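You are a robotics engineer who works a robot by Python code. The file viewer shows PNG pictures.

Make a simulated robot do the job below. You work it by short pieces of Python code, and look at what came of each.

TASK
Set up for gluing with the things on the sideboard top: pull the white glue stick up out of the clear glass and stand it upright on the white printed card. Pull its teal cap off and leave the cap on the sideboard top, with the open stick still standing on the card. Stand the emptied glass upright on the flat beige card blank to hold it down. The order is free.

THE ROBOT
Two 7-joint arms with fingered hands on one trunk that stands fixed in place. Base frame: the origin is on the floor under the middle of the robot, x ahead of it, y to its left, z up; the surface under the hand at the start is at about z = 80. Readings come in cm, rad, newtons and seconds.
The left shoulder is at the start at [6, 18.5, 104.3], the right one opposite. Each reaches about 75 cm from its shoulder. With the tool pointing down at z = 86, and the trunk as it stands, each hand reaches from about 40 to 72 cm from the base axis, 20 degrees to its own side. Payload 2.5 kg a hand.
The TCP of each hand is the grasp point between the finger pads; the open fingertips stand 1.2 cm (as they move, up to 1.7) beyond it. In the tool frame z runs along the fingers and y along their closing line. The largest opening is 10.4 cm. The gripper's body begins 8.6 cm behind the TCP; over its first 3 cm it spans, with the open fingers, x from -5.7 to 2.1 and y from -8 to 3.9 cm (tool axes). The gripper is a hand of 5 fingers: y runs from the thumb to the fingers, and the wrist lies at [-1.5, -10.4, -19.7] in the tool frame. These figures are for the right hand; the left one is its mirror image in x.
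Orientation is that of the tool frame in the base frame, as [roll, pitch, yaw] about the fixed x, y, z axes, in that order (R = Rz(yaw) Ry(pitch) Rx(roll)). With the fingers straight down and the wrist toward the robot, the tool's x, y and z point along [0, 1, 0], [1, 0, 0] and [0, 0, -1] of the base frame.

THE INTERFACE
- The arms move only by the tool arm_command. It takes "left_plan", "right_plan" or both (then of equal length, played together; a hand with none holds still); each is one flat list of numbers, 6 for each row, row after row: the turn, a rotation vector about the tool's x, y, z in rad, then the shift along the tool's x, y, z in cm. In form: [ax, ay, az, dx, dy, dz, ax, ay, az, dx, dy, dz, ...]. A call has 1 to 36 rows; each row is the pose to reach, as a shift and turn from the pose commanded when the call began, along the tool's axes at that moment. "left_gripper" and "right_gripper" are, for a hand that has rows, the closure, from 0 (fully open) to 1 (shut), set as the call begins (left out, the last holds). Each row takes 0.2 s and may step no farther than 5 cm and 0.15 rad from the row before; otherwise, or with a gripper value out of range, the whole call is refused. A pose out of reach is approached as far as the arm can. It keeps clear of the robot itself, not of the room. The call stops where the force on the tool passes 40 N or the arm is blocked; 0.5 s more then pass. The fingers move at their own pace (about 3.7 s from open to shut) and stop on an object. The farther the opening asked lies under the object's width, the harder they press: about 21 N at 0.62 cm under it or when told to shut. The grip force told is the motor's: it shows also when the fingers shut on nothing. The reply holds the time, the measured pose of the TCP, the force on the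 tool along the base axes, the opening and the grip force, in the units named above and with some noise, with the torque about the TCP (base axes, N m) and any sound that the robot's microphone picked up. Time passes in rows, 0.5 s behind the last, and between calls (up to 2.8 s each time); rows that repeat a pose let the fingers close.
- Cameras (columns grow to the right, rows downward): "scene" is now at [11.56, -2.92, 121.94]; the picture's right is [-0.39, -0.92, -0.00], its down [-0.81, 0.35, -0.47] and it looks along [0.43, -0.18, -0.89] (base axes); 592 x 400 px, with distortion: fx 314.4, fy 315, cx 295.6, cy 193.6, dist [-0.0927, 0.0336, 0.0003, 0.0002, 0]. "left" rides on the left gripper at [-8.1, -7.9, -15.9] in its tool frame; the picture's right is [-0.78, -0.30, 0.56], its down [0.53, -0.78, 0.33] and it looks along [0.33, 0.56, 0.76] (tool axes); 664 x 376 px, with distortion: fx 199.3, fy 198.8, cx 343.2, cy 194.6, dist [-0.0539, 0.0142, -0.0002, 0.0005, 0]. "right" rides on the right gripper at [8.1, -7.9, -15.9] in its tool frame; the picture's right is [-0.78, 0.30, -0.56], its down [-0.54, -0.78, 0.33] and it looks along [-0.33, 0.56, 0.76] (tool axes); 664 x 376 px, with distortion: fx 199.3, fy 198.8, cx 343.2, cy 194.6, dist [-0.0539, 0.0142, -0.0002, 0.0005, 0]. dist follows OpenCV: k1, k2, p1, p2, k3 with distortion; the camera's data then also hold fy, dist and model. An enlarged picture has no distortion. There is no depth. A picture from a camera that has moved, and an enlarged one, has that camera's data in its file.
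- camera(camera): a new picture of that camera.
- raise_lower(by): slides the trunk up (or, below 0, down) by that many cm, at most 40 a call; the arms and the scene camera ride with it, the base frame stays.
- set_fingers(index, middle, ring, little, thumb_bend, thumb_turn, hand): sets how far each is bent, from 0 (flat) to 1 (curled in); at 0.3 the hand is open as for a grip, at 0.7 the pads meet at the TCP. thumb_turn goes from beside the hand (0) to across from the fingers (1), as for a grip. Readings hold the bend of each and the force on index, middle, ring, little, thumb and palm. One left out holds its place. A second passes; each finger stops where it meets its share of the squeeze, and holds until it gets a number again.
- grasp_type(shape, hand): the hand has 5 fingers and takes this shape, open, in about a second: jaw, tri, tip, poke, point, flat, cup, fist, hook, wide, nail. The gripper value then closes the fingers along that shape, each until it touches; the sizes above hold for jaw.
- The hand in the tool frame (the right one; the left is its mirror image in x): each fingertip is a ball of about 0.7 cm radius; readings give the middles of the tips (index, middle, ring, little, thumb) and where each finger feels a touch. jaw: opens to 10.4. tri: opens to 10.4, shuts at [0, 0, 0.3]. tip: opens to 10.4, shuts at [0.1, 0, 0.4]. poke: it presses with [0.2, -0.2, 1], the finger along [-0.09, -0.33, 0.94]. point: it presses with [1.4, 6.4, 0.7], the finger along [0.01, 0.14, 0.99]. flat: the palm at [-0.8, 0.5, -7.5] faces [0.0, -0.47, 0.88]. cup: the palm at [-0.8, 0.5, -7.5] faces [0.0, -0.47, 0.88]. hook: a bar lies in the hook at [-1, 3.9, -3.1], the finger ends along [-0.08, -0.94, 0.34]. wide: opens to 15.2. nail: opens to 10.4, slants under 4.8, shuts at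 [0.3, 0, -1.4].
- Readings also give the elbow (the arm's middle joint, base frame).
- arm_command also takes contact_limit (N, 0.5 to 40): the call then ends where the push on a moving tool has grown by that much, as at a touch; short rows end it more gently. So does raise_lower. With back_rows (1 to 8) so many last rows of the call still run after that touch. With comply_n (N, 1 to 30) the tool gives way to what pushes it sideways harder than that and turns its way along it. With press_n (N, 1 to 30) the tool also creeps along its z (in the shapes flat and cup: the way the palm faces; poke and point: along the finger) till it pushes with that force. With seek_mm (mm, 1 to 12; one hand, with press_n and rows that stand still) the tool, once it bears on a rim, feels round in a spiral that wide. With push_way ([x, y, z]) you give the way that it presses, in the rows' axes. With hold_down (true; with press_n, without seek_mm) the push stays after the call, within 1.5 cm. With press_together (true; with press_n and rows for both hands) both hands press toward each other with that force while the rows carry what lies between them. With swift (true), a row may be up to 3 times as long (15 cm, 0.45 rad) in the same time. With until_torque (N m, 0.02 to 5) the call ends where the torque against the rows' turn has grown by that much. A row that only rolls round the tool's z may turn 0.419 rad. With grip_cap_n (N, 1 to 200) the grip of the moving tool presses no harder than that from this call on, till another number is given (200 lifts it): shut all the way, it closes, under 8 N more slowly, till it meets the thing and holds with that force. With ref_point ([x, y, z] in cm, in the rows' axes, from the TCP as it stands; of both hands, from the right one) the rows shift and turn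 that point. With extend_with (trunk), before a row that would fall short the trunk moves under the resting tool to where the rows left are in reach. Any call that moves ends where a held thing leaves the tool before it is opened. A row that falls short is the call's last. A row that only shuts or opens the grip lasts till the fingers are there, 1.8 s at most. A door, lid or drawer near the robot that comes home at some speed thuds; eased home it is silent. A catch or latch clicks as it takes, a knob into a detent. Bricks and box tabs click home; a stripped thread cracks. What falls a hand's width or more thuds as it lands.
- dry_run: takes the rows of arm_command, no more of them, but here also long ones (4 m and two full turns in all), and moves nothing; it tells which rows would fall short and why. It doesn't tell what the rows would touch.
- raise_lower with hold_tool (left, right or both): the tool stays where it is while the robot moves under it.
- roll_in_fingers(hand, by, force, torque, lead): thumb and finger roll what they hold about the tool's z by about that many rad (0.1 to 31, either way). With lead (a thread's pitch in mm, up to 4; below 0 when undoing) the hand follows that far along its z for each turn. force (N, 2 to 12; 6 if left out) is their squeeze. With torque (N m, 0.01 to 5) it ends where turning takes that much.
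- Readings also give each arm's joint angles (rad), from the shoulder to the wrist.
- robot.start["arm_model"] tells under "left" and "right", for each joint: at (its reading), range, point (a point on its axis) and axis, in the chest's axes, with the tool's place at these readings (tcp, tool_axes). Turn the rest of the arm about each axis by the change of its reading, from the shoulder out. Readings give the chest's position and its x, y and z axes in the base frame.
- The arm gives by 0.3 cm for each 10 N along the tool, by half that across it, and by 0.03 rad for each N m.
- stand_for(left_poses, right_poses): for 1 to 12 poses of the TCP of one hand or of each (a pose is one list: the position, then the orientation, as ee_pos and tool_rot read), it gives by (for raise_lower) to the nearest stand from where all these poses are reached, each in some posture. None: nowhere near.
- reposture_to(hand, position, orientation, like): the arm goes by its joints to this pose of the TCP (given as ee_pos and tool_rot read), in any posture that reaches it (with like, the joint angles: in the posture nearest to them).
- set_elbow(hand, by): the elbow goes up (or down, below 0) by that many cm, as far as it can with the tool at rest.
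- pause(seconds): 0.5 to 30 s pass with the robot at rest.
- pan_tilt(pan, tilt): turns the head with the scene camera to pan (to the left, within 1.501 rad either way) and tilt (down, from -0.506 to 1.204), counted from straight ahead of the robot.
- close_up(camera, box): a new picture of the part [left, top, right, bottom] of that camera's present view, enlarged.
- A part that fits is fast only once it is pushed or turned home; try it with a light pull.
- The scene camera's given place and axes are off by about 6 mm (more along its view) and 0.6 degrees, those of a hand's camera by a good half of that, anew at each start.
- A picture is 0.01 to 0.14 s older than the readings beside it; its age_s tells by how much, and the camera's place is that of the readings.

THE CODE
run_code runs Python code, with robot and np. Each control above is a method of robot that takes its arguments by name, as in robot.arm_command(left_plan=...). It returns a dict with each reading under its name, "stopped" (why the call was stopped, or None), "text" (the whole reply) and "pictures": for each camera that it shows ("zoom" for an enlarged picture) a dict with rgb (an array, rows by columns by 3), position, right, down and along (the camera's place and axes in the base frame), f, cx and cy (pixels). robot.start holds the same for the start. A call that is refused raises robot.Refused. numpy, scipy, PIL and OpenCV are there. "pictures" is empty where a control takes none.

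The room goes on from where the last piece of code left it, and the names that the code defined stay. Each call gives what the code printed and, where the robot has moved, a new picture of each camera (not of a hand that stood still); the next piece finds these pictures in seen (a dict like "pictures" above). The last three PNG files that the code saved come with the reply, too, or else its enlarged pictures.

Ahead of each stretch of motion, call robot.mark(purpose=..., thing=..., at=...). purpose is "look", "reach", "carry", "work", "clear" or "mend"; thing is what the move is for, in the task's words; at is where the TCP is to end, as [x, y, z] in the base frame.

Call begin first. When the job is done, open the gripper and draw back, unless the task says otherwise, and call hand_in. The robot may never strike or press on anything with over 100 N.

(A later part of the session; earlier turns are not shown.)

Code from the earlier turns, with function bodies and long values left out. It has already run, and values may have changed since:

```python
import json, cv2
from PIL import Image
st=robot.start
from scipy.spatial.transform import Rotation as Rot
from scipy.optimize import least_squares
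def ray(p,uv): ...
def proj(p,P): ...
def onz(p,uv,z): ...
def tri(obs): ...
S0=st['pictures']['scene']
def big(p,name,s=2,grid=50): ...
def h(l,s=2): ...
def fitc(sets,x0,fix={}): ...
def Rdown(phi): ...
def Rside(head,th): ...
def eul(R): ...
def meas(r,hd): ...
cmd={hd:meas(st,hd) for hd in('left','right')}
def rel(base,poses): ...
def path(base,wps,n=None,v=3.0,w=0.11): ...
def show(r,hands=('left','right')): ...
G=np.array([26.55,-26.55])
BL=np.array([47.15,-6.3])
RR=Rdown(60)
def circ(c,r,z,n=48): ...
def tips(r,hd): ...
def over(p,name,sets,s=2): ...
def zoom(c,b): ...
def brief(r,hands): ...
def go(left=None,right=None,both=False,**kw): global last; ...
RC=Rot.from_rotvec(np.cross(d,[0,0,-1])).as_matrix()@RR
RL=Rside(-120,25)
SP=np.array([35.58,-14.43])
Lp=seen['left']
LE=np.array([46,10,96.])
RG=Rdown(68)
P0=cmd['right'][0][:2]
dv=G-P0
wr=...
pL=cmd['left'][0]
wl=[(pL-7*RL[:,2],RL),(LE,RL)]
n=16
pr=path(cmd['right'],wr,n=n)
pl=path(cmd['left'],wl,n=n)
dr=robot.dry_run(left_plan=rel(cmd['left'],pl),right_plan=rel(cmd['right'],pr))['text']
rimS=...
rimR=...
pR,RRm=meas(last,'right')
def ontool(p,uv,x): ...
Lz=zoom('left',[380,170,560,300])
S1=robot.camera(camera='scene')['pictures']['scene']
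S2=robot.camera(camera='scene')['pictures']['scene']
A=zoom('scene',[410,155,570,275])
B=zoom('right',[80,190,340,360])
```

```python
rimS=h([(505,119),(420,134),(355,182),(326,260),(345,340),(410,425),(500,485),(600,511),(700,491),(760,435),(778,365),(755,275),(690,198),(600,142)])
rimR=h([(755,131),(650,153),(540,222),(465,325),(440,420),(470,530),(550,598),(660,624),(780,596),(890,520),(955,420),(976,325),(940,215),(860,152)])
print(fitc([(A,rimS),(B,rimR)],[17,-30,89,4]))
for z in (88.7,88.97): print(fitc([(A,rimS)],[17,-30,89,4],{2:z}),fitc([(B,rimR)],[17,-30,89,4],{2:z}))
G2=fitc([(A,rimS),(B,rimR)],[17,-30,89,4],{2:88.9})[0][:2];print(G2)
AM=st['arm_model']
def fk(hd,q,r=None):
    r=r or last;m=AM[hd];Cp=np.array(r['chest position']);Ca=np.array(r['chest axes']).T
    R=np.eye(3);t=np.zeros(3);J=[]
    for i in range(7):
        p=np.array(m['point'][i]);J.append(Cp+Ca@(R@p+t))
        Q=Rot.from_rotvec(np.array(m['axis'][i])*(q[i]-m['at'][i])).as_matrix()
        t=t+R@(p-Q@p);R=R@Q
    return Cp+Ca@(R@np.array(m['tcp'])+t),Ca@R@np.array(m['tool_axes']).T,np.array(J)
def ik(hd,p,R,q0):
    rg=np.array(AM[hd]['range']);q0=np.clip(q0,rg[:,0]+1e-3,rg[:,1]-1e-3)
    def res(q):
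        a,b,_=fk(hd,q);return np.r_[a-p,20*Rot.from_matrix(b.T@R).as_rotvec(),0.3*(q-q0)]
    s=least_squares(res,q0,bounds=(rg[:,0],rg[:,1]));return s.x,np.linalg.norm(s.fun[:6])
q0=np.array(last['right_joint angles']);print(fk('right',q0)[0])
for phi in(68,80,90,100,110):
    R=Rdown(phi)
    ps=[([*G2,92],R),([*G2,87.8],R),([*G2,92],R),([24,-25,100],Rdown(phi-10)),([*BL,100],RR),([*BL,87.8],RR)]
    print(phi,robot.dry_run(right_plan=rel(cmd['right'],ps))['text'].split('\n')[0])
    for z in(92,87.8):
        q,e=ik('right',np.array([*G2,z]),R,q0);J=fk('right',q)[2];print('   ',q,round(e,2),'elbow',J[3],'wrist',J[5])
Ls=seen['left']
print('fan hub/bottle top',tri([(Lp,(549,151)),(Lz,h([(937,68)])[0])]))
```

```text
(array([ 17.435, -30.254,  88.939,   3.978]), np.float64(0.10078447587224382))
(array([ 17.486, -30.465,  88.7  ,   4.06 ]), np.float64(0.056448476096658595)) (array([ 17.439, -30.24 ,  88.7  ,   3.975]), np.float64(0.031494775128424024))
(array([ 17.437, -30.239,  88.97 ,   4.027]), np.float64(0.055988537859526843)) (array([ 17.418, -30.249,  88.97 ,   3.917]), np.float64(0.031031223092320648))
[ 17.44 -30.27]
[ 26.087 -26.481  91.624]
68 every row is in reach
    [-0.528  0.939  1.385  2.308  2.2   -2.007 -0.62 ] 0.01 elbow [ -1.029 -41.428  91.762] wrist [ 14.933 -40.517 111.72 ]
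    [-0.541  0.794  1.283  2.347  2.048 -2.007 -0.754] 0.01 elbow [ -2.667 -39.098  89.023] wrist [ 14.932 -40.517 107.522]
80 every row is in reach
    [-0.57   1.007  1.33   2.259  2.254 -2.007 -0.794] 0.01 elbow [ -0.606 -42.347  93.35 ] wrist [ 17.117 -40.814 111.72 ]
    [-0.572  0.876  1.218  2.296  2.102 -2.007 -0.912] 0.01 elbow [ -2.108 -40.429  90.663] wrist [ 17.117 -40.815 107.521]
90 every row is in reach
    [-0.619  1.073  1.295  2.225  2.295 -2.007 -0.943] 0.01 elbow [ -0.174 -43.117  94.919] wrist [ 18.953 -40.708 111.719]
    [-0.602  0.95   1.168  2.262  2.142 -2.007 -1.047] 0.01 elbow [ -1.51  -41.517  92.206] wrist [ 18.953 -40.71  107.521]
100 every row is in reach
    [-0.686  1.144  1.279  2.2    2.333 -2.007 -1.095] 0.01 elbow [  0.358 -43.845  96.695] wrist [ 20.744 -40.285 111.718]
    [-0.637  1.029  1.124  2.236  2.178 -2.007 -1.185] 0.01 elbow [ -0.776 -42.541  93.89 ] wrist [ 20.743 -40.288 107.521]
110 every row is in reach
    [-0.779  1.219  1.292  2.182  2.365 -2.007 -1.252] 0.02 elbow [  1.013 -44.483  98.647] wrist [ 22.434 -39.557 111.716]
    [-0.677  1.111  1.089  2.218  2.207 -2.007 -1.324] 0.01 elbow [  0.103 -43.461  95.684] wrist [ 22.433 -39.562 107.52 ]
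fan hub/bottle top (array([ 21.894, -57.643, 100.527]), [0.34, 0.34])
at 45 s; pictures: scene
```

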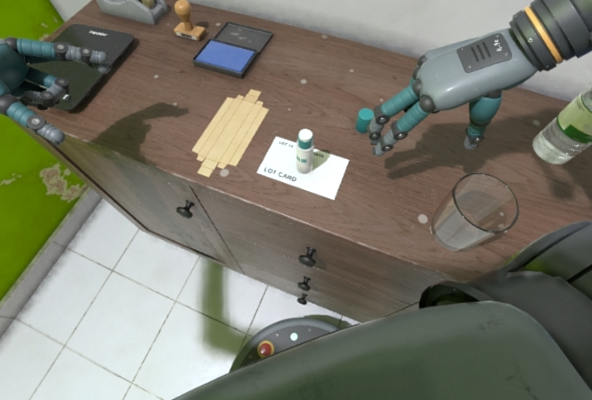

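```python
def segd(p,a,b):
    t=np.clip((p-a)@(b-a)/((b-a)@(b-a)),0,1);return np.linalg.norm(p-a-t*(b-a))
def ike(p,R,q0,ez):
    def res(q):
        a,b,J=fk('right',q);return np.r_[a-p,20*Rot.from_matrix(b.T@R).as_rotvec(),J[3][2]-ez]
    s=least_squares(res,q0);return s.x,np.linalg.norm(s.fun)
a,b,J=fk('right',q0);c=a+b@[8.1,-7.9,-15.9];print('now',segd(c,J[4],J[5]),segd(c,J[1],J[3]))
for phi in(35,45,55,68,80):
    R=Rdown(phi);print('phi',phi,robot.dry_run(right_plan=rel(cmd['right'],[([*G2,92],R),([*G2,87.8],R)]))['text'].split('\n')[0])
    q=q0.copy()
    for ez in(86,89,92,96,100,105,110,115):
        q,e=ike(np.array([*G2,88.]),R,q,ez);a,b,J=fk('right',q);c=a+b@[8.1,-7.9,-15.9]
        print('   ',ez,q.round(2),round(e,2),'elbow',J[3].round(1),'cam-fore %.1f cam-upper %.1f'%(segd(c,J[4],J[5]),segd(c,J[1],J[3])))
```

```text
now 8.939922980594948 12.296518949619017
phi 35 right hand would fall short: row 2 (row 2: joint 4 at its end (1 is at the shoulder); short by 2.2 cm and 0.0 rad; the last pose is in reach with the trunk moved by -5.0 cm; with extend_with the robot looks for a place from which the rows are in reach)
    86 [-0.49  0.63  1.47  2.53  1.89 -2.   -0.32] 0.0 elbow [ -3.7 -36.   86. ] cam-fore 9.5 cam-upper 7.3
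    89 [-0.73  0.64  1.53  2.53  1.92 -1.82 -0.39] 0.0 elbow [ -7.6 -36.2  89. ] cam-fore 9.5 cam-upper 7.3
    92 [-0.92  0.64  1.59  2.53  1.94 -1.66 -0.44] 0.0 elbow [-10.4 -36.3  92. ] cam-fore 9.5 cam-upper 7.4
    96 [-1.15  0.63  1.65  2.53  1.99 -1.49 -0.52] 0.0 elbow [-12.9 -36.1  96. ] cam-fore 9.6 cam-upper 7.5
    100 [-1.35  0.62  1.7   2.53  2.04 -1.33 -0.59] 0.0 elbow [-14.6 -35.7 100. ] cam-fore 9.7 cam-upper 7.7
    105 [-1.58  0.58  1.76  2.53  2.13 -1.15 -0.7 ] 0.0 elbow [-15.6 -35.  105. ] cam-fore 9.9 cam-upper 8.0
    110 [-1.81  0.54  1.8   2.53  2.24 -0.98 -0.83] 0.0 elbow [-15.5 -34.1 110. ] cam-fore 10.0 cam-upper 8.2
    115 [-2.03  0.49  1.83  2.53  2.4  -0.83 -1.02] 0.0 elbow [-14.3 -32.9 115. ] cam-fore 10.2 cam-upper 8.5
phi 45 every row is in reach
    86 [-0.43  0.66  1.4   2.47  1.94 -2.06 -0.43] 0.0 elbow [ -2.2 -36.7  86. ] cam-fore 8.9 cam-upper 8.4
    89 [-0.68  0.69  1.47  2.47  1.96 -1.87 -0.51] 0.0 elbow [ -6.2 -37.2  89. ] cam-fore 8.8 cam-upper 8.3
    92 [-0.88  0.7   1.53  2.47  1.99 -1.72 -0.57] 0.0 elbow [ -9.  -37.4  92. ] cam-fore 8.8 cam-upper 8.3
    96 [-1.12  0.7   1.61  2.47  2.04 -1.55 -0.66] 0.0 elbow [-11.6 -37.4  96. ] cam-fore 8.8 cam-upper 8.4
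    100 [-1.34  0.69  1.68  2.47  2.1  -1.39 -0.74] 0.0 elbow [-13.2 -37.2 100. ] cam-fore 9.0 cam-upper 8.5
    105 [-1.59  0.66  1.75  2.47  2.19 -1.22 -0.85] 0.0 elbow [-14.2 -36.6 105. ] cam-fore 9.2 cam-upper 8.8
    110 [-1.82  0.62  1.81  2.47  2.3  -1.06 -0.99] 0.0 elbow [-14.2 -35.7 110. ] cam-fore 9.4 cam-upper 9.2
    115 [-2.06  0.57  1.85  2.47  2.46 -0.91 -1.18] 0.0 elbow [-13.  -34.6 115. ] cam-fore 9.7 cam-upper 9.6
phi 55 every row is in reach
    86 [-0.37  0.7   1.32  2.41  1.98 -2.12 -0.52] 0.0 elbow [ -0.6 -37.3  86. ] cam-fore 8.3 cam-upper 9.6
    89 [-0.62  0.74  1.4   2.41  2.   -1.93 -0.62] 0.0 elbow [ -4.7 -38.1  89. ] cam-fore 8.0 cam-upper 9.3
    92 [-0.84  0.76  1.47  2.41  2.04 -1.78 -0.69] 0.0 elbow [ -7.5 -38.5  92. ] cam-fore 7.9 cam-upper 9.2
    96 [-1.09  0.77  1.56  2.41  2.08 -1.61 -0.78] 0.0 elbow [-10.  -38.7  96. ] cam-fore 7.9 cam-upper 9.2
    100 [-1.32  0.77  1.65  2.41  2.14 -1.46 -0.87] 0.0 elbow [-11.7 -38.6 100. ] cam-fore 8.0 cam-upper 9.3
    105 [-1.59  0.74  1.74  2.41  2.23 -1.29 -0.99] 0.0 elbow [-12.7 -38.1 105. ] cam-fore 8.3 cam-upper 9.7
    110 [-1.84  0.7   1.82  2.41  2.35 -1.14 -1.14] 0.0 elbow [-12.7 -37.3 110. ] cam-fore 8.7 cam-upper 10.1
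    115 [-2.09  0.64  1.88  2.41  2.5  -1.   -1.32] 0.0 elbow [-11.6 -36.2 115. ] cam-fore 9.2 cam-upper 10.7
phi 68 every row is in reach
    86 [-0.26  0.73  1.2   2.35  2.04 -2.2  -0.63] 0.0 elbow [  1.7 -37.9  86. ] cam-fore 7.6 cam-upper 11.1
    89 [-0.53  0.8   1.28  2.35  2.05 -2.01 -0.74] 0.0 elbow [ -2.4 -39.2  89. ] cam-fore 7.0 cam-upper 10.5
    92 [-0.76  0.84  1.37  2.35  2.08 -1.87 -0.83] 0.0 elbow [ -5.2 -39.9  92. ] cam-fore 6.7 cam-upper 10.3
    96 [-1.03  0.86  1.49  2.35  2.13 -1.7  -0.93] 0.0 elbow [ -7.8 -40.3  96. ] cam-fore 6.6 cam-upper 10.1
    100 [-1.29  0.87  1.6   2.35  2.19 -1.56 -1.03] 0.0 elbow [ -9.5 -40.3 100. ] cam-fore 6.7 cam-upper 10.3
    105 [-1.59  0.85  1.74  2.35  2.27 -1.39 -1.15] 0.0 elbow [-10.5 -40.  105. ] cam-fore 7.1 cam-upper 10.6
    110 [-1.87  0.8   1.85  2.35  2.38 -1.24 -1.3 ] 0.0 elbow [-10.5 -39.2 110. ] cam-fore 7.7 cam-upper 11.2
    115 [-2.14  0.74  1.94  2.35  2.53 -1.11 -1.48] 0.0 elbow [ -9.5 -38.  115. ] cam-fore 8.4 cam-upper 11.9
phi 80 every row is in reach
    86 [-0.16  0.76  1.08  2.3   2.09 -2.29 -0.71] 0.0 elbow [  3.9 -38.3  86. ] cam-fore 7.1 cam-upper 12.5
    89 [-0.43  0.85  1.17  2.3   2.1  -2.1  -0.85] 0.0 elbow [ -0.3 -39.9  89. ] cam-fore 6.2 cam-upper 11.6
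    92 [-0.67  0.9   1.27  2.3   2.12 -1.95 -0.94] 0.0 elbow [ -3.1 -40.8  92. ] cam-fore 5.6 cam-upper 11.2
    96 [-0.97  0.95  1.41  2.3   2.16 -1.79 -1.05] 0.0 elbow [ -5.6 -41.5  96. ] cam-fore 5.2 cam-upper 11.0
    100 [-1.25  0.96  1.56  2.3   2.22 -1.64 -1.16] 0.0 elbow [ -7.3 -41.7 100. ] cam-fore 5.3 cam-upper 11.0
    105 [-1.59  0.95  1.73  2.3   2.3  -1.48 -1.29] 0.0 elbow [ -8.3 -41.5 105. ] cam-fore 5.9 cam-upper 11.4
    110 [-1.91  0.9   1.88  2.3   2.4  -1.34 -1.43] 0.0 elbow [ -8.4 -40.8 110. ] cam-fore 6.7 cam-upper 12.1
    115 [-2.2   0.82  2.    2.3   2.53 -1.2  -1.61] 0.0 elbow [ -7.4 -39.5 115. ] cam-fore 7.7 cam-upper 13.0
at 47 s; pictures: scene
```

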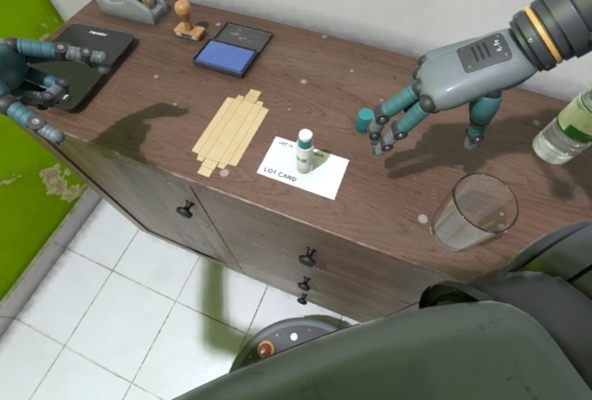

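```python
RG=Rdown(55)
cmd['right']=meas(last,'right')
P0=cmd['right'][0][:2];dv=G2-P0
pr=path(cmd['right'],[([*(P0+0.4*dv),92.5],Rdown(62)),([*(P0+0.92*dv),92.1],RG),([*G2,90.8],RG)],v=1.8)
robot.mark(purpose='reach',thing='clear glass',at=[float(G2[0]),float(G2[1]),88.0])
r=go(right=pr)
A=zoom('scene',[385,125,585,275]);B=zoom('right',[230,165,450,315])
sets=[(circ(G2,4.0,88.9),(255,255,0),1),(tips(last,'right'),(255,0,255),3)]
over(A,'a.png',sets);over(B,'b.png',sets)
```

```text
t 49.7 stopped: None
   right_ee_pos: [17.5, -30.31, 90.94]
   right_tool_rot: [3.141, 0.005, 2.532]
   right_force: [0.4, 0.2, 0.4]
   right_wrist_torque: [0.01, 0.01, -0.02]
   right_width: 9.75
   right_gripper_force: 0.0
   right_shape: tri
   right_bend: [0.31, 0.3, 0.95, 0.96, 0.33, 0.98]
   right_finger forces: [0.1, 0.0, 0.1, 0.0, 0.0, 0.0]
   right_fingertips: [[0.88, 5.79, 0.32], [-0.89, 5.95, 0.4], [-2.54, -0.64, -5.64], [-3.75, -0.9, -6.16], [0.05, -5.95, 0.21]]
   right_joint angles: [-0.679, 0.841, 1.532, 2.393, 2.135, -1.911, -0.536]
   right_elbow: [-4.48, -39.76, 91.63]
   right joints allow a turn about the tool's z of: [0.349, -1.222]
   chest position: [0.25, -0.06, 104.22]
at 50 s; pictures: scene, right, a.png, b.png
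```

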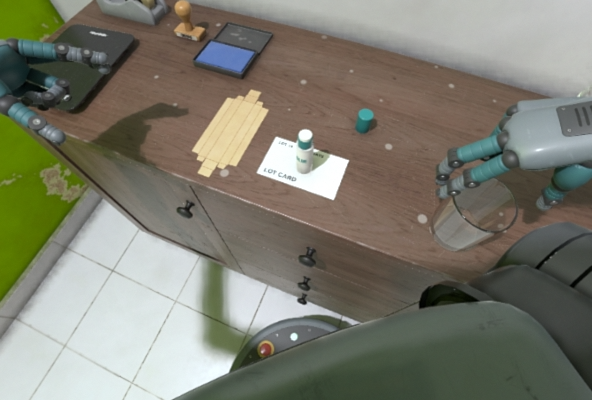

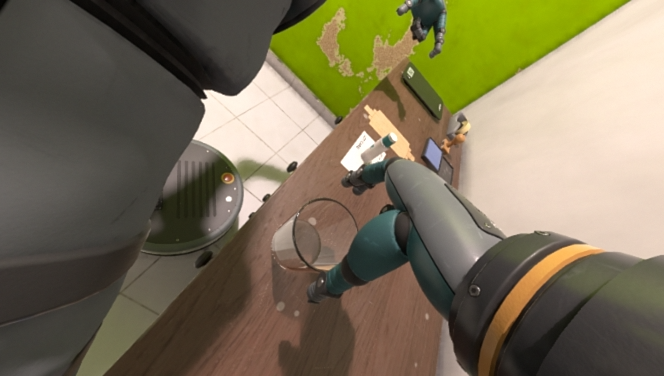

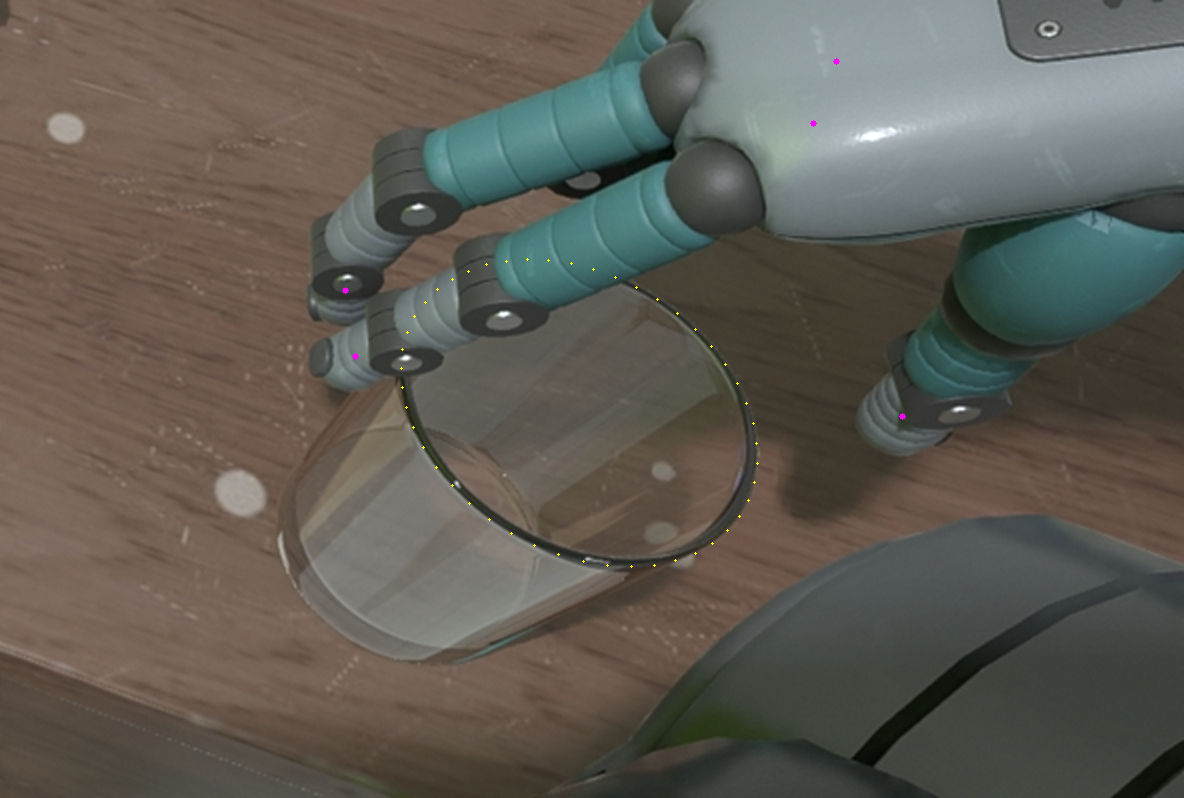

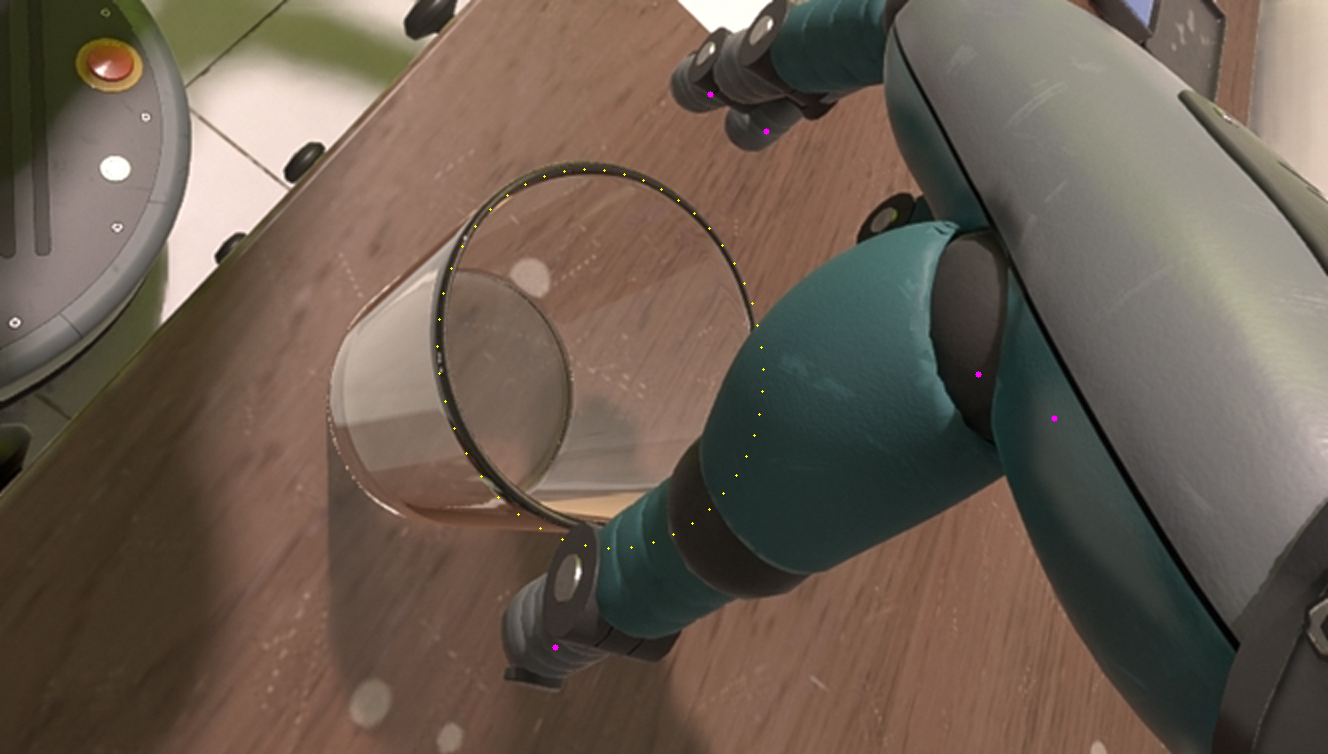

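```python
T=np.array([G2[0]-0.02,G2[1]+0.05,87.9])
r=go(right=path(cmd['right'],[(T,RG)],n=5),contact_limit=4)
if not r['stopped'] and np.linalg.norm(meas(r,'right')[0]-T)<0.35:
    r=go(right=[(T,RG)]*3,right_gripper=1.0,grip_cap_n=16)
A=zoom('scene',[385,125,585,275]);B=zoom('right',[230,165,450,315])
sets=[(circ(G2,4.0,88.9),(255,255,0),1),(circ(G2,3.5,80),(255,255,0),1),(tips(last,'right'),(255,0,255),3)]
over(A,'a.png',sets);over(B,'b.png',sets)
```

```text
t 53.3 stopped: None
   right_ee_pos: [17.36, -30.09, 87.97]
   right_tool_rot: [3.139, 0.005, 2.532]
   right_force: [-0.6, 0.1, 0.6]
   right_wrist_torque: [-0.01, -0.02, 0.01]
   right_width: 9.75
   right_gripper_force: 0.1
   right_shape: tri
   right_bend: [0.31, 0.3, 0.95, 0.96, 0.33, 0.98]
   right_finger forces: [0.0, 0.1, 0.0, 0.0, 0.0, 0.1]
   right_fingertips: [[0.88, 5.79, 0.32], [-0.89, 5.95, 0.4], [-2.54, -0.64, -5.64], [-3.75, -0.9, -6.16], [0.05, -5.95, 0.21]]
   right_joint angles: [-0.757, 0.744, 1.464, 2.426, 2.039, -1.841, -0.66]
   right_elbow: [-6.38, -38.12, 90.73]
   right joints allow a turn about the tool's z of: [0.175, -1.571]
   chest position: [0.13, -0.02, 104.2]
t 55.6 stopped: None
   right_ee_pos: [17.34, -30.11, 87.97]
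   right_tool_rot: [3.141, 0.005, 2.532]
   right_force: [-0.3, -0.5, 0.1]
   right_mean force: [-0.3, -0.31, 0.07]
   right_wrist_torque: [-0.04, 0.02, -0.01]
   right_width: 6.96
   right_gripper_force: 16.5
   right_shape: tri
   right_bend: [0.43, 0.42, 1.0, 1.0, 0.44, 0.99]
   right_finger forces: [7.6, 7.9, 0.0, 0.0, 16.1, 0.1]
   right_fingertips: [[0.77, 4.24, 0.39], [-0.85, 4.35, 0.39], [-2.5, -0.7, -6.32], [-3.6, -0.86, -6.75], [-0.04, -4.31, 0.28]]
   right_touch: [[0.83, 3.79, 0.35], [-0.91, 3.89, 0.36], -, -, [-0.01, -3.75, 0.4]]
   right_joint angles: [-0.757, 0.745, 1.464, 2.426, 2.039, -1.841, -0.66]
   right_elbow: [-6.43, -38.23, 90.35]
   right joints allow a turn about the tool's z of: [0.175, -1.571]
   chest position: [0.12, -0.04, 104.2]
at 56 s; pictures: scene, right, a.png, b.png
```

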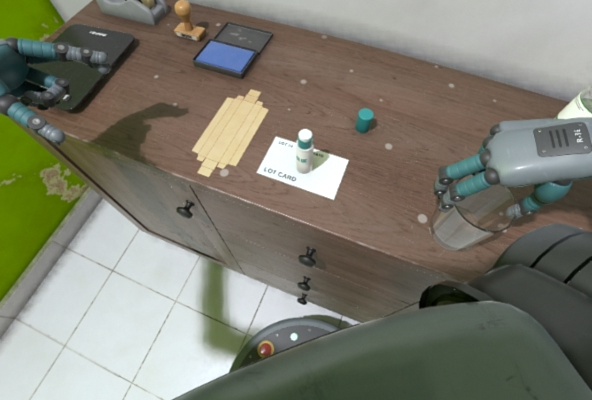

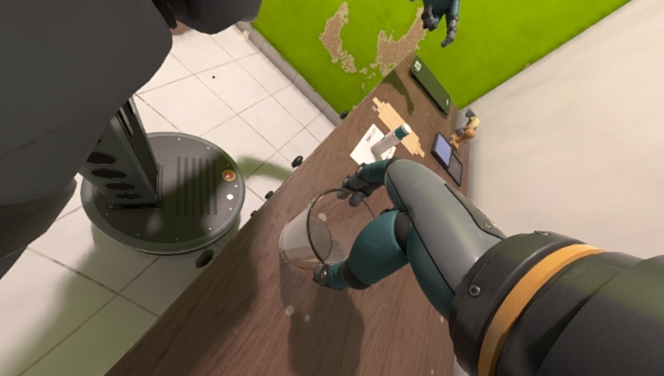

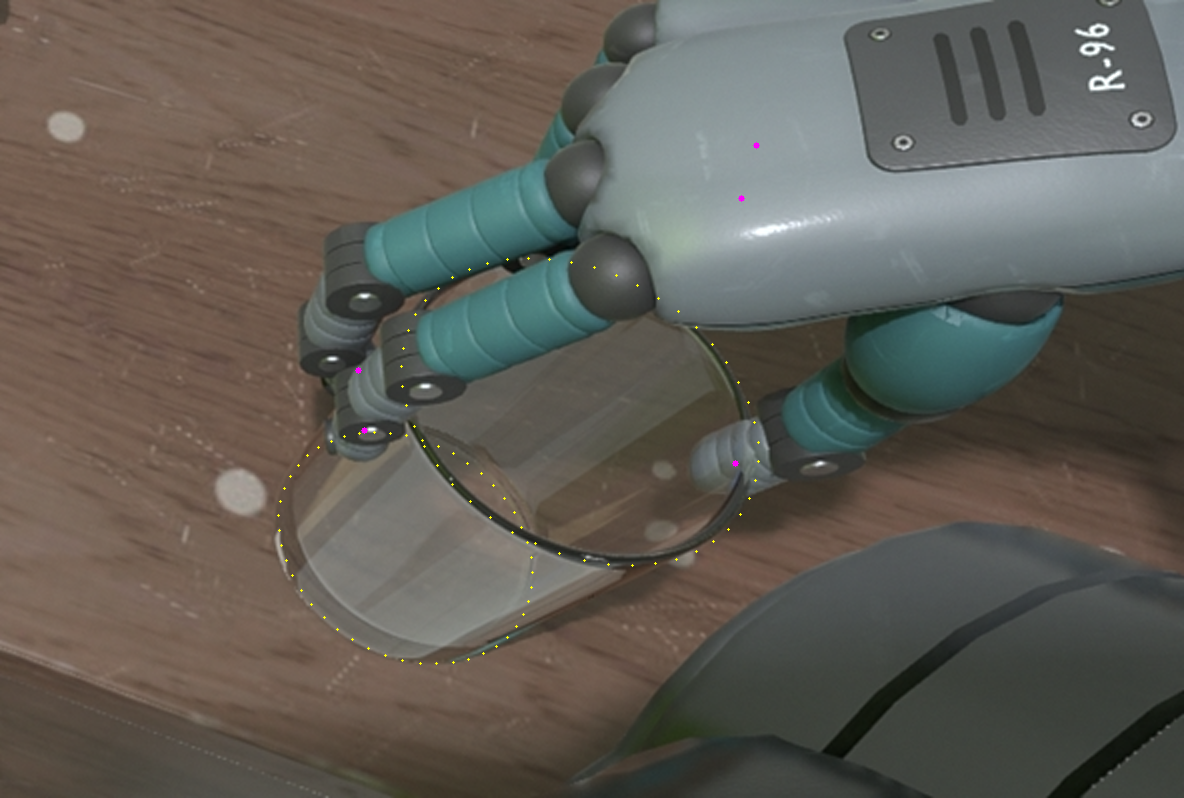

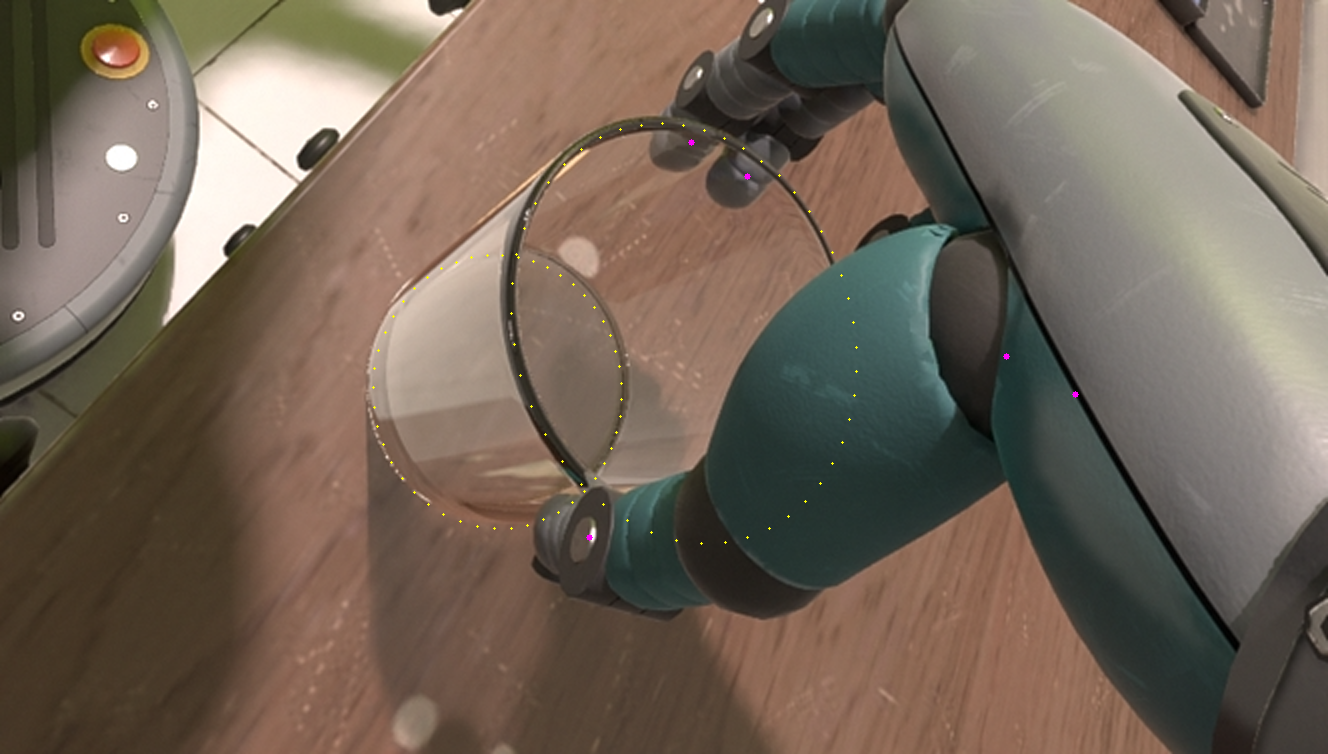

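```python
P0=cmd['right'][0]
wps=[(P0+[0.4,0.1,2.5],RG),([22,-29.6,94.8],RG),([31,-27.3,96.8],RG),([41,-22.6,97],RG),([46.2,-14,95.6],RG),([47.1,-7.3,92.3],RG),([*BL,89.3],RG)]
pr=path(cmd['right'],wps,v=2.3);print(len(pr),min(np.linalg.norm(p[:2]-SP) for p,_ in pr))
dr=robot.dry_run(right_plan=rel(cmd['right'],pr))['text'];print(dr)
if 'every row is in reach' in dr:
    robot.mark(purpose='carry',thing='clear glass',at=[47.15,-6.3,88.0])
    r=go(right=pr)
    A=zoom('scene',[150,60,330,195]);B=zoom('right',[230,165,450,315]);Lz=zoom('left',[290,170,470,290])
    sets=[(circ(BL,4.0,90.25),(255,255,0),1),(circ(BL,3.5,81.35),(255,0,0),1),(tips(last,'right'),(255,0,255),3)]
    over(A,'a.png',sets);over(B,'b.png',sets);over(Lz,'c.png',sets)
```

```text
29 9.528508926184333
every row is in reach
right fingertips at the last pose, as now bent (base frame): [[48.8, -2.3, 88.9], [50.3, -3.2, 88.9], [48.9, -8.0, 95.8], [49.8, -8.7, 96.4], [44.7, -9.7, 89.0]]
t 64.4 stopped: None
   right_ee_pos: [47.09, -6.29, 89.32]
   right_tool_rot: [3.14, 0.006, 2.534]
   right_force: [0.4, -0.6, -3.6]
   right_wrist_torque: [0.01, -0.04, 0.0]
   right_width: 6.96
   right_gripper_force: 16.0
   right_shape: tri
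   right_bend: [0.43, 0.42, 1.0, 1.0, 0.44, 0.99]
   right_finger forces: [8.4, 7.6, 0.1, 0.0, 15.9, 0.0]
   right_fingertips: [[0.89, 4.26, 0.36], [-0.85, 4.35, 0.39], [-2.6, -0.45, -6.46], [-3.67, -0.49, -7.12], [0.03, -4.31, 0.27]]
   right_touch: [[0.93, 3.75, 0.38], [-0.81, 3.88, 0.33], -, -, [0.06, -3.83, 0.32]]
   right_joint angles: [-1.002, 2.464, 0.984, 1.777, 2.005, -0.653, -0.073]
   right_elbow: [25.28, -34.36, 115.24]
   right joints allow a turn about the tool's z of: [0.873, -0.524]
   chest position: [0.48, 0.09, 104.45]
at 64 s; pictures: scene, right, a.png, b.png, c.png
```

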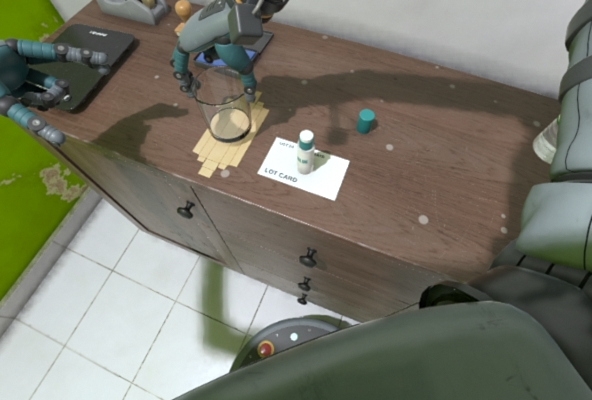

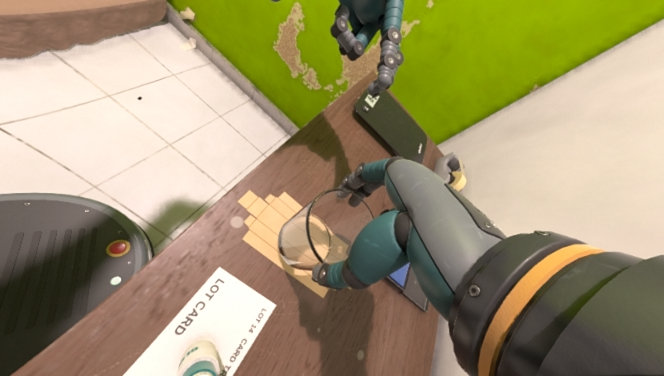

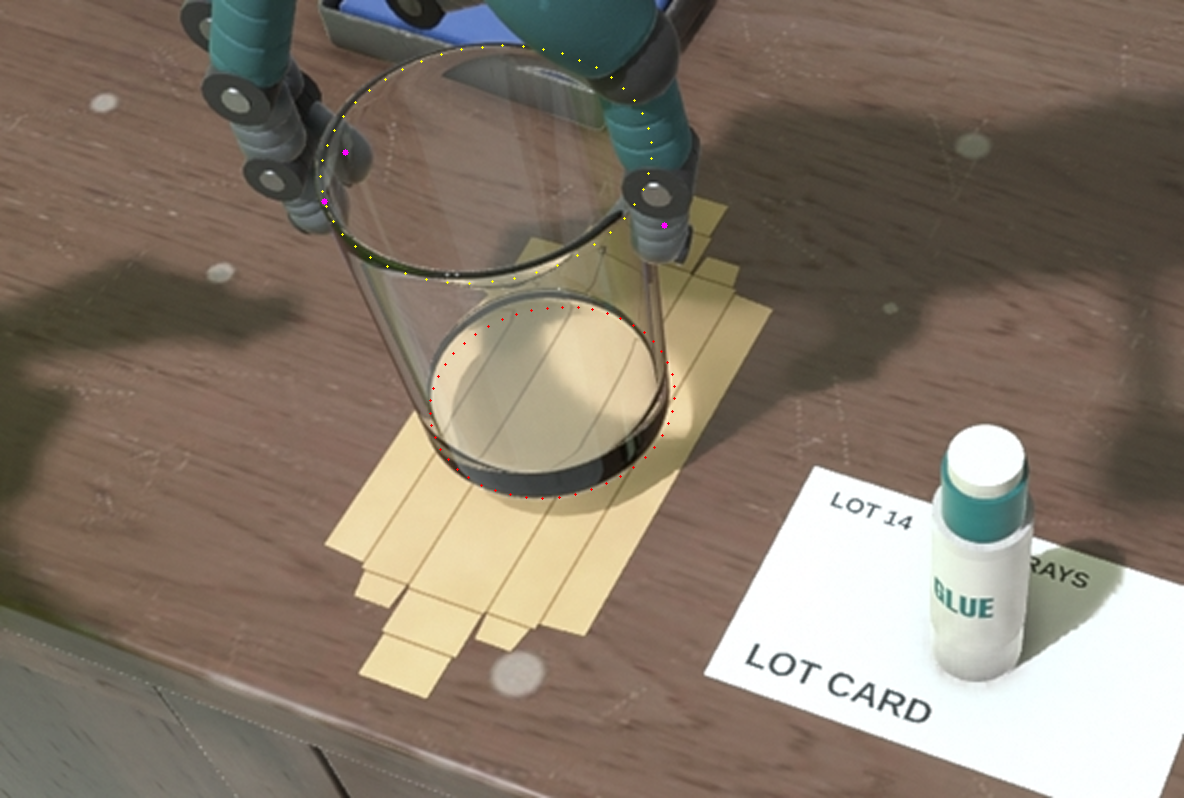

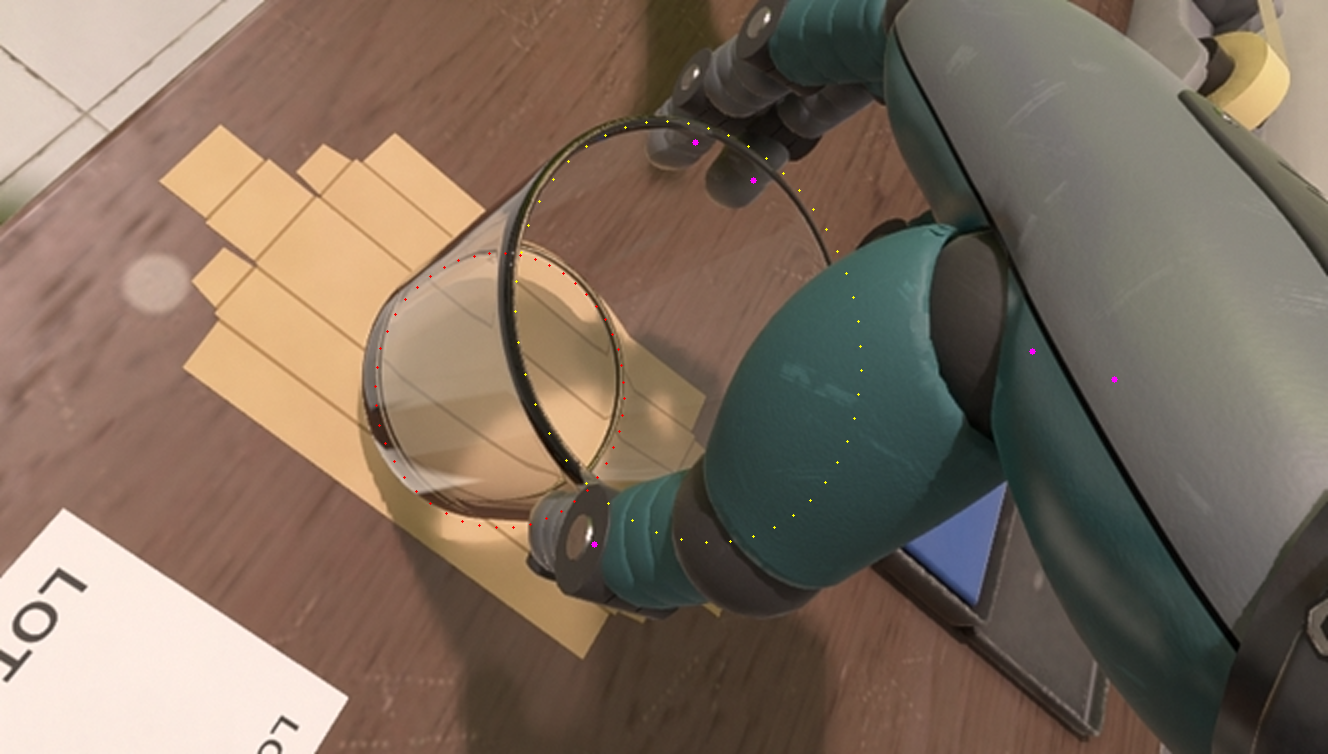

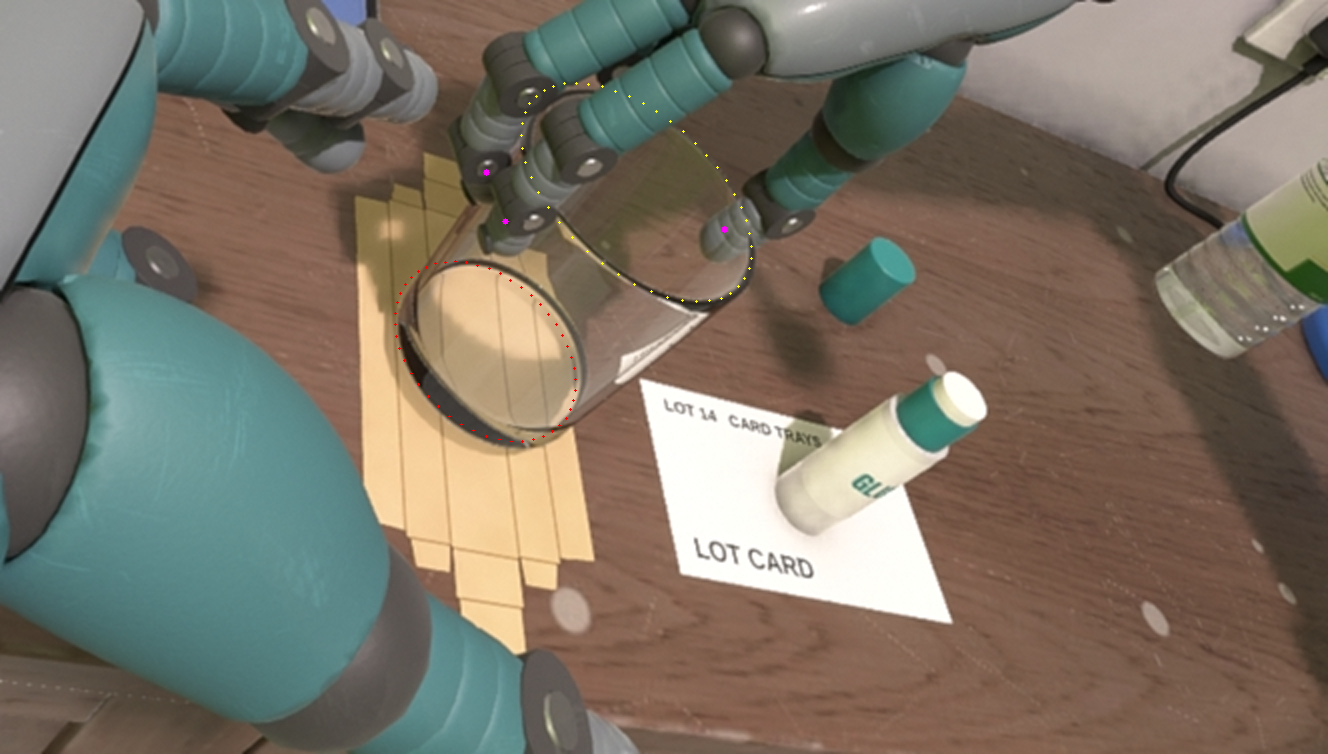

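```python
BT=BL+[0.12,-0.05]
r=go(right=[([*BT,z],RG) for z in(89.0,88.65,88.4,88.22,88.08,87.96,87.84,87.72,87.6,87.48,87.36)],contact_limit=3.5)
A=zoom('scene',[150,60,330,195]);Lz=zoom('left',[290,170,470,290])
sets=[(circ(BL,4.0,88.95),(255,255,0),1),(circ(BL,3.5,80.05),(255,0,0),1)]
over(A,'a.png',sets);over(Lz,'c.png',sets)
```

```text
t 68.7 stopped: stopped in row 9 (right hand): the force on the tool changed by as much as was asked; the commanded pose now lies on the row's line, as far along as the tool got
   right_ee_pos: [47.34, -6.3, 88.06]
   right_tool_rot: [-3.142, 0.005, 2.534]
   right_force: [0.2, -0.3, -0.3]
   right_wrist_torque: [-0.04, -0.03, 0.01]
   right_width: 6.96
   right_gripper_force: 17.5
   right_shape: tri
   right_bend: [0.43, 0.42, 1.0, 1.0, 0.44, 1.0]
   right_finger forces: [7.6, 8.6, 0.1, 0.1, 16.4, 0.0]
   right_fingertips: [[0.89, 4.26, 0.36], [-0.85, 4.35, 0.39], [-2.6, -0.45, -6.46], [-3.67, -0.49, -7.12], [-0.14, -4.34, 0.34]]
   right_touch: [[0.93, 3.85, 0.39], [-0.8, 3.87, 0.45], -, -, [0.03, -3.77, 0.4]]
   right_joint angles: [-1.026, 2.47, 0.969, 1.775, 1.986, -0.623, -0.072]
   right_elbow: [25.65, -33.92, 114.82]
   right joints allow a turn about the tool's z of: [0.175, -0.524]
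   chest position: [0.45, 0.09, 104.45]
   stopped in row 9 (right hand): the force on the tool changed by as much as was asked; the commanded pose now lies on the row's line, as far along as the tool got
at 69 s; pictures: scene, right, a.png, c.png
```

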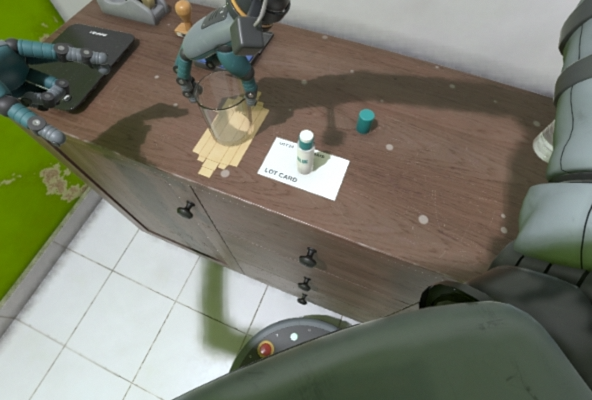

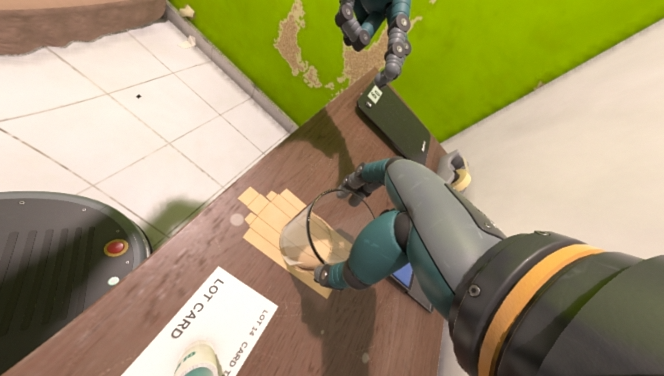

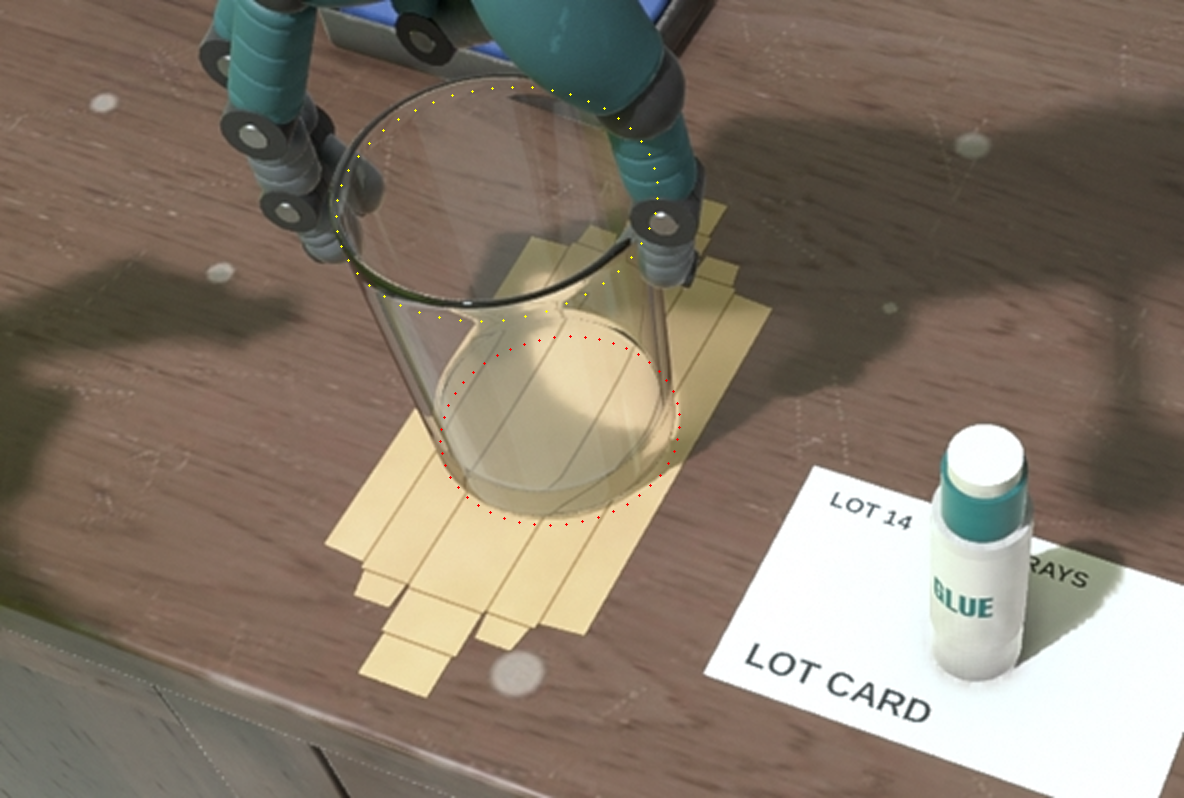

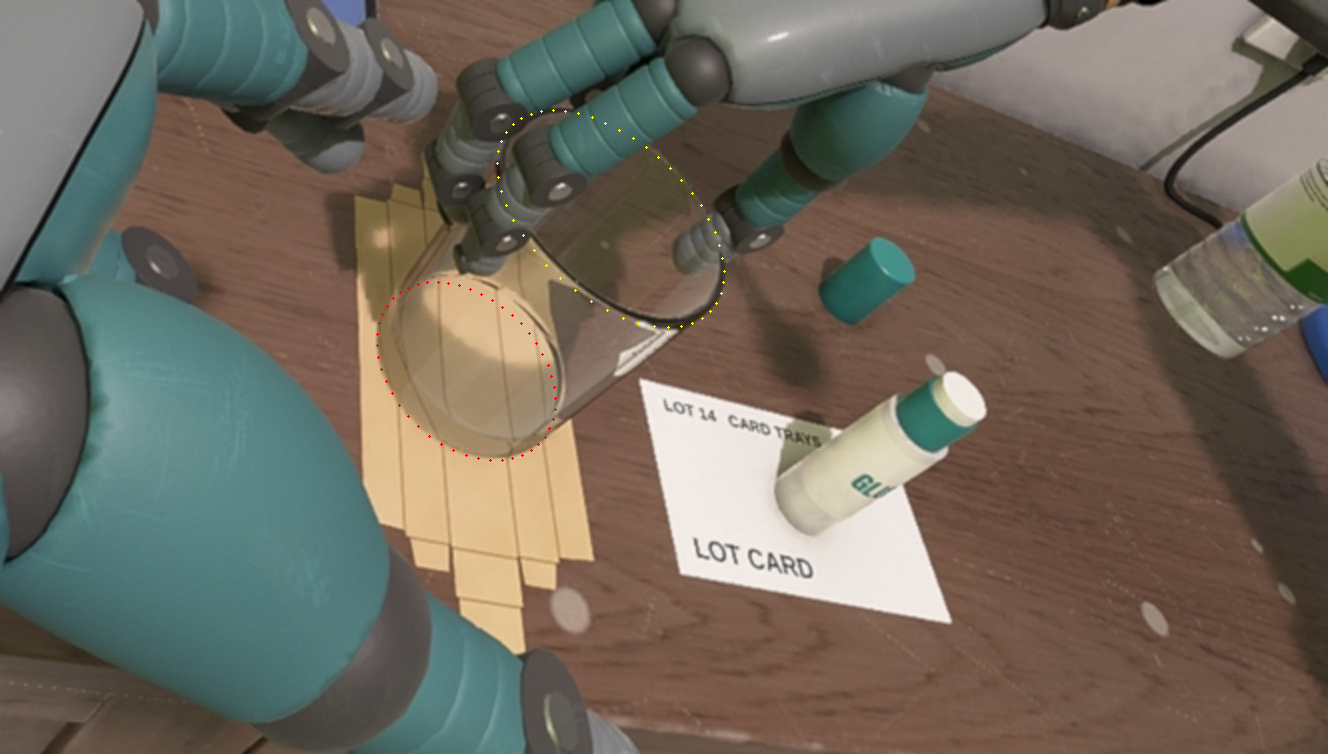

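```python
P0=cmd['right'][0].copy();Rn=cmd['right'][1]
pr=path(cmd['right'],[(P0+[0,0,4.5],Rn),(P0+[-0.4,-2,10],Rn),([45,-17,103],Rn)],v=2.3)
dr=robot.dry_run(right_plan=rel(cmd['right'],pr))['text'];print(dr)
if 'every row is in reach' in dr:
    robot.mark(purpose='clear',thing='clear glass',at=[45,-17,103])
    r=go(right=[cmd['right']],right_gripper=0.0)
    if r['right_width']>9: r=go(right=pr)
    A=zoom('scene',[170,60,400,215]);Lz=zoom('left',[290,170,470,290])
    big(A,'a.png');big(Lz,'c.png')
```

```text
every row is in reach
right fingertips at the last pose, as now bent (base frame): [[46.6, -12.9, 102.6], [48.1, -13.9, 102.6], [46.7, -18.8, 109.5], [47.7, -19.4, 110.1], [42.5, -20.4, 102.7]]
t 72.4 stopped: None
   right_ee_pos: [47.34, -6.31, 88.02]
   right_tool_rot: [-3.142, 0.005, 2.534]
   right_force: [-0.4, 0.6, 0.8]
   right_mean force: [0.22, -0.03, -0.26]
   right_wrist_torque: [-0.01, 0.01, 0.02]
   right_width: 9.85
   right_gripper_force: 0.0
   right_shape: tri
   right_bend: [0.31, 0.3, 0.96, 0.96, 0.33, 0.97]
   right_finger forces: [0.1, 0.0, 0.0, 0.0, 0.0, 0.1]
   right_fingertips: [[0.85, 5.72, 0.3], [-0.84, 5.87, 0.44], [-2.49, -0.66, -5.58], [-3.65, -0.81, -6.25], [-0.07, -5.86, 0.19]]
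   right_joint angles: [-1.026, 2.47, 0.969, 1.775, 1.986, -0.623, -0.073]
   right_elbow: [25.65, -33.92, 114.82]
   right joints allow a turn about the tool's z of: [0.175, -0.524]
   chest position: [0.45, 0.1, 104.45]
t 75.5 stopped: None
   right_ee_pos: [45.07, -16.97, 102.95]
   right_tool_rot: [3.14, 0.005, 2.534]
   right_force: [0.1, -0.8, -0.6]
   right_wrist_torque: [-0.01, -0.01, 0.0]
   right_width: 9.85
   right_gripper_force: 0.0
   right_shape: tri
   right_bend: [0.31, 0.3, 0.95, 0.96, 0.33, 0.97]
   right_finger forces: [0.1, 0.0, 0.1, 0.1, 0.1, 0.0]
   right_fingertips: [[0.85, 5.72, 0.3], [-0.84, 5.87, 0.44], [-2.49, -0.66, -5.58], [-3.74, -0.85, -6.26], [-0.07, -5.86, 0.19]]
   right_joint angles: [-0.75, 2.203, 1.124, 1.614, 2.255, -1.176, -0.365]
   right_elbow: [18.44, -39.05, 116.56]
   right joints allow a turn about the tool's z of: [1.745, -1.047]
   chest position: [0.34, 0.01, 104.38]
at 75 s; pictures: scene, right, a.png, c.png
```

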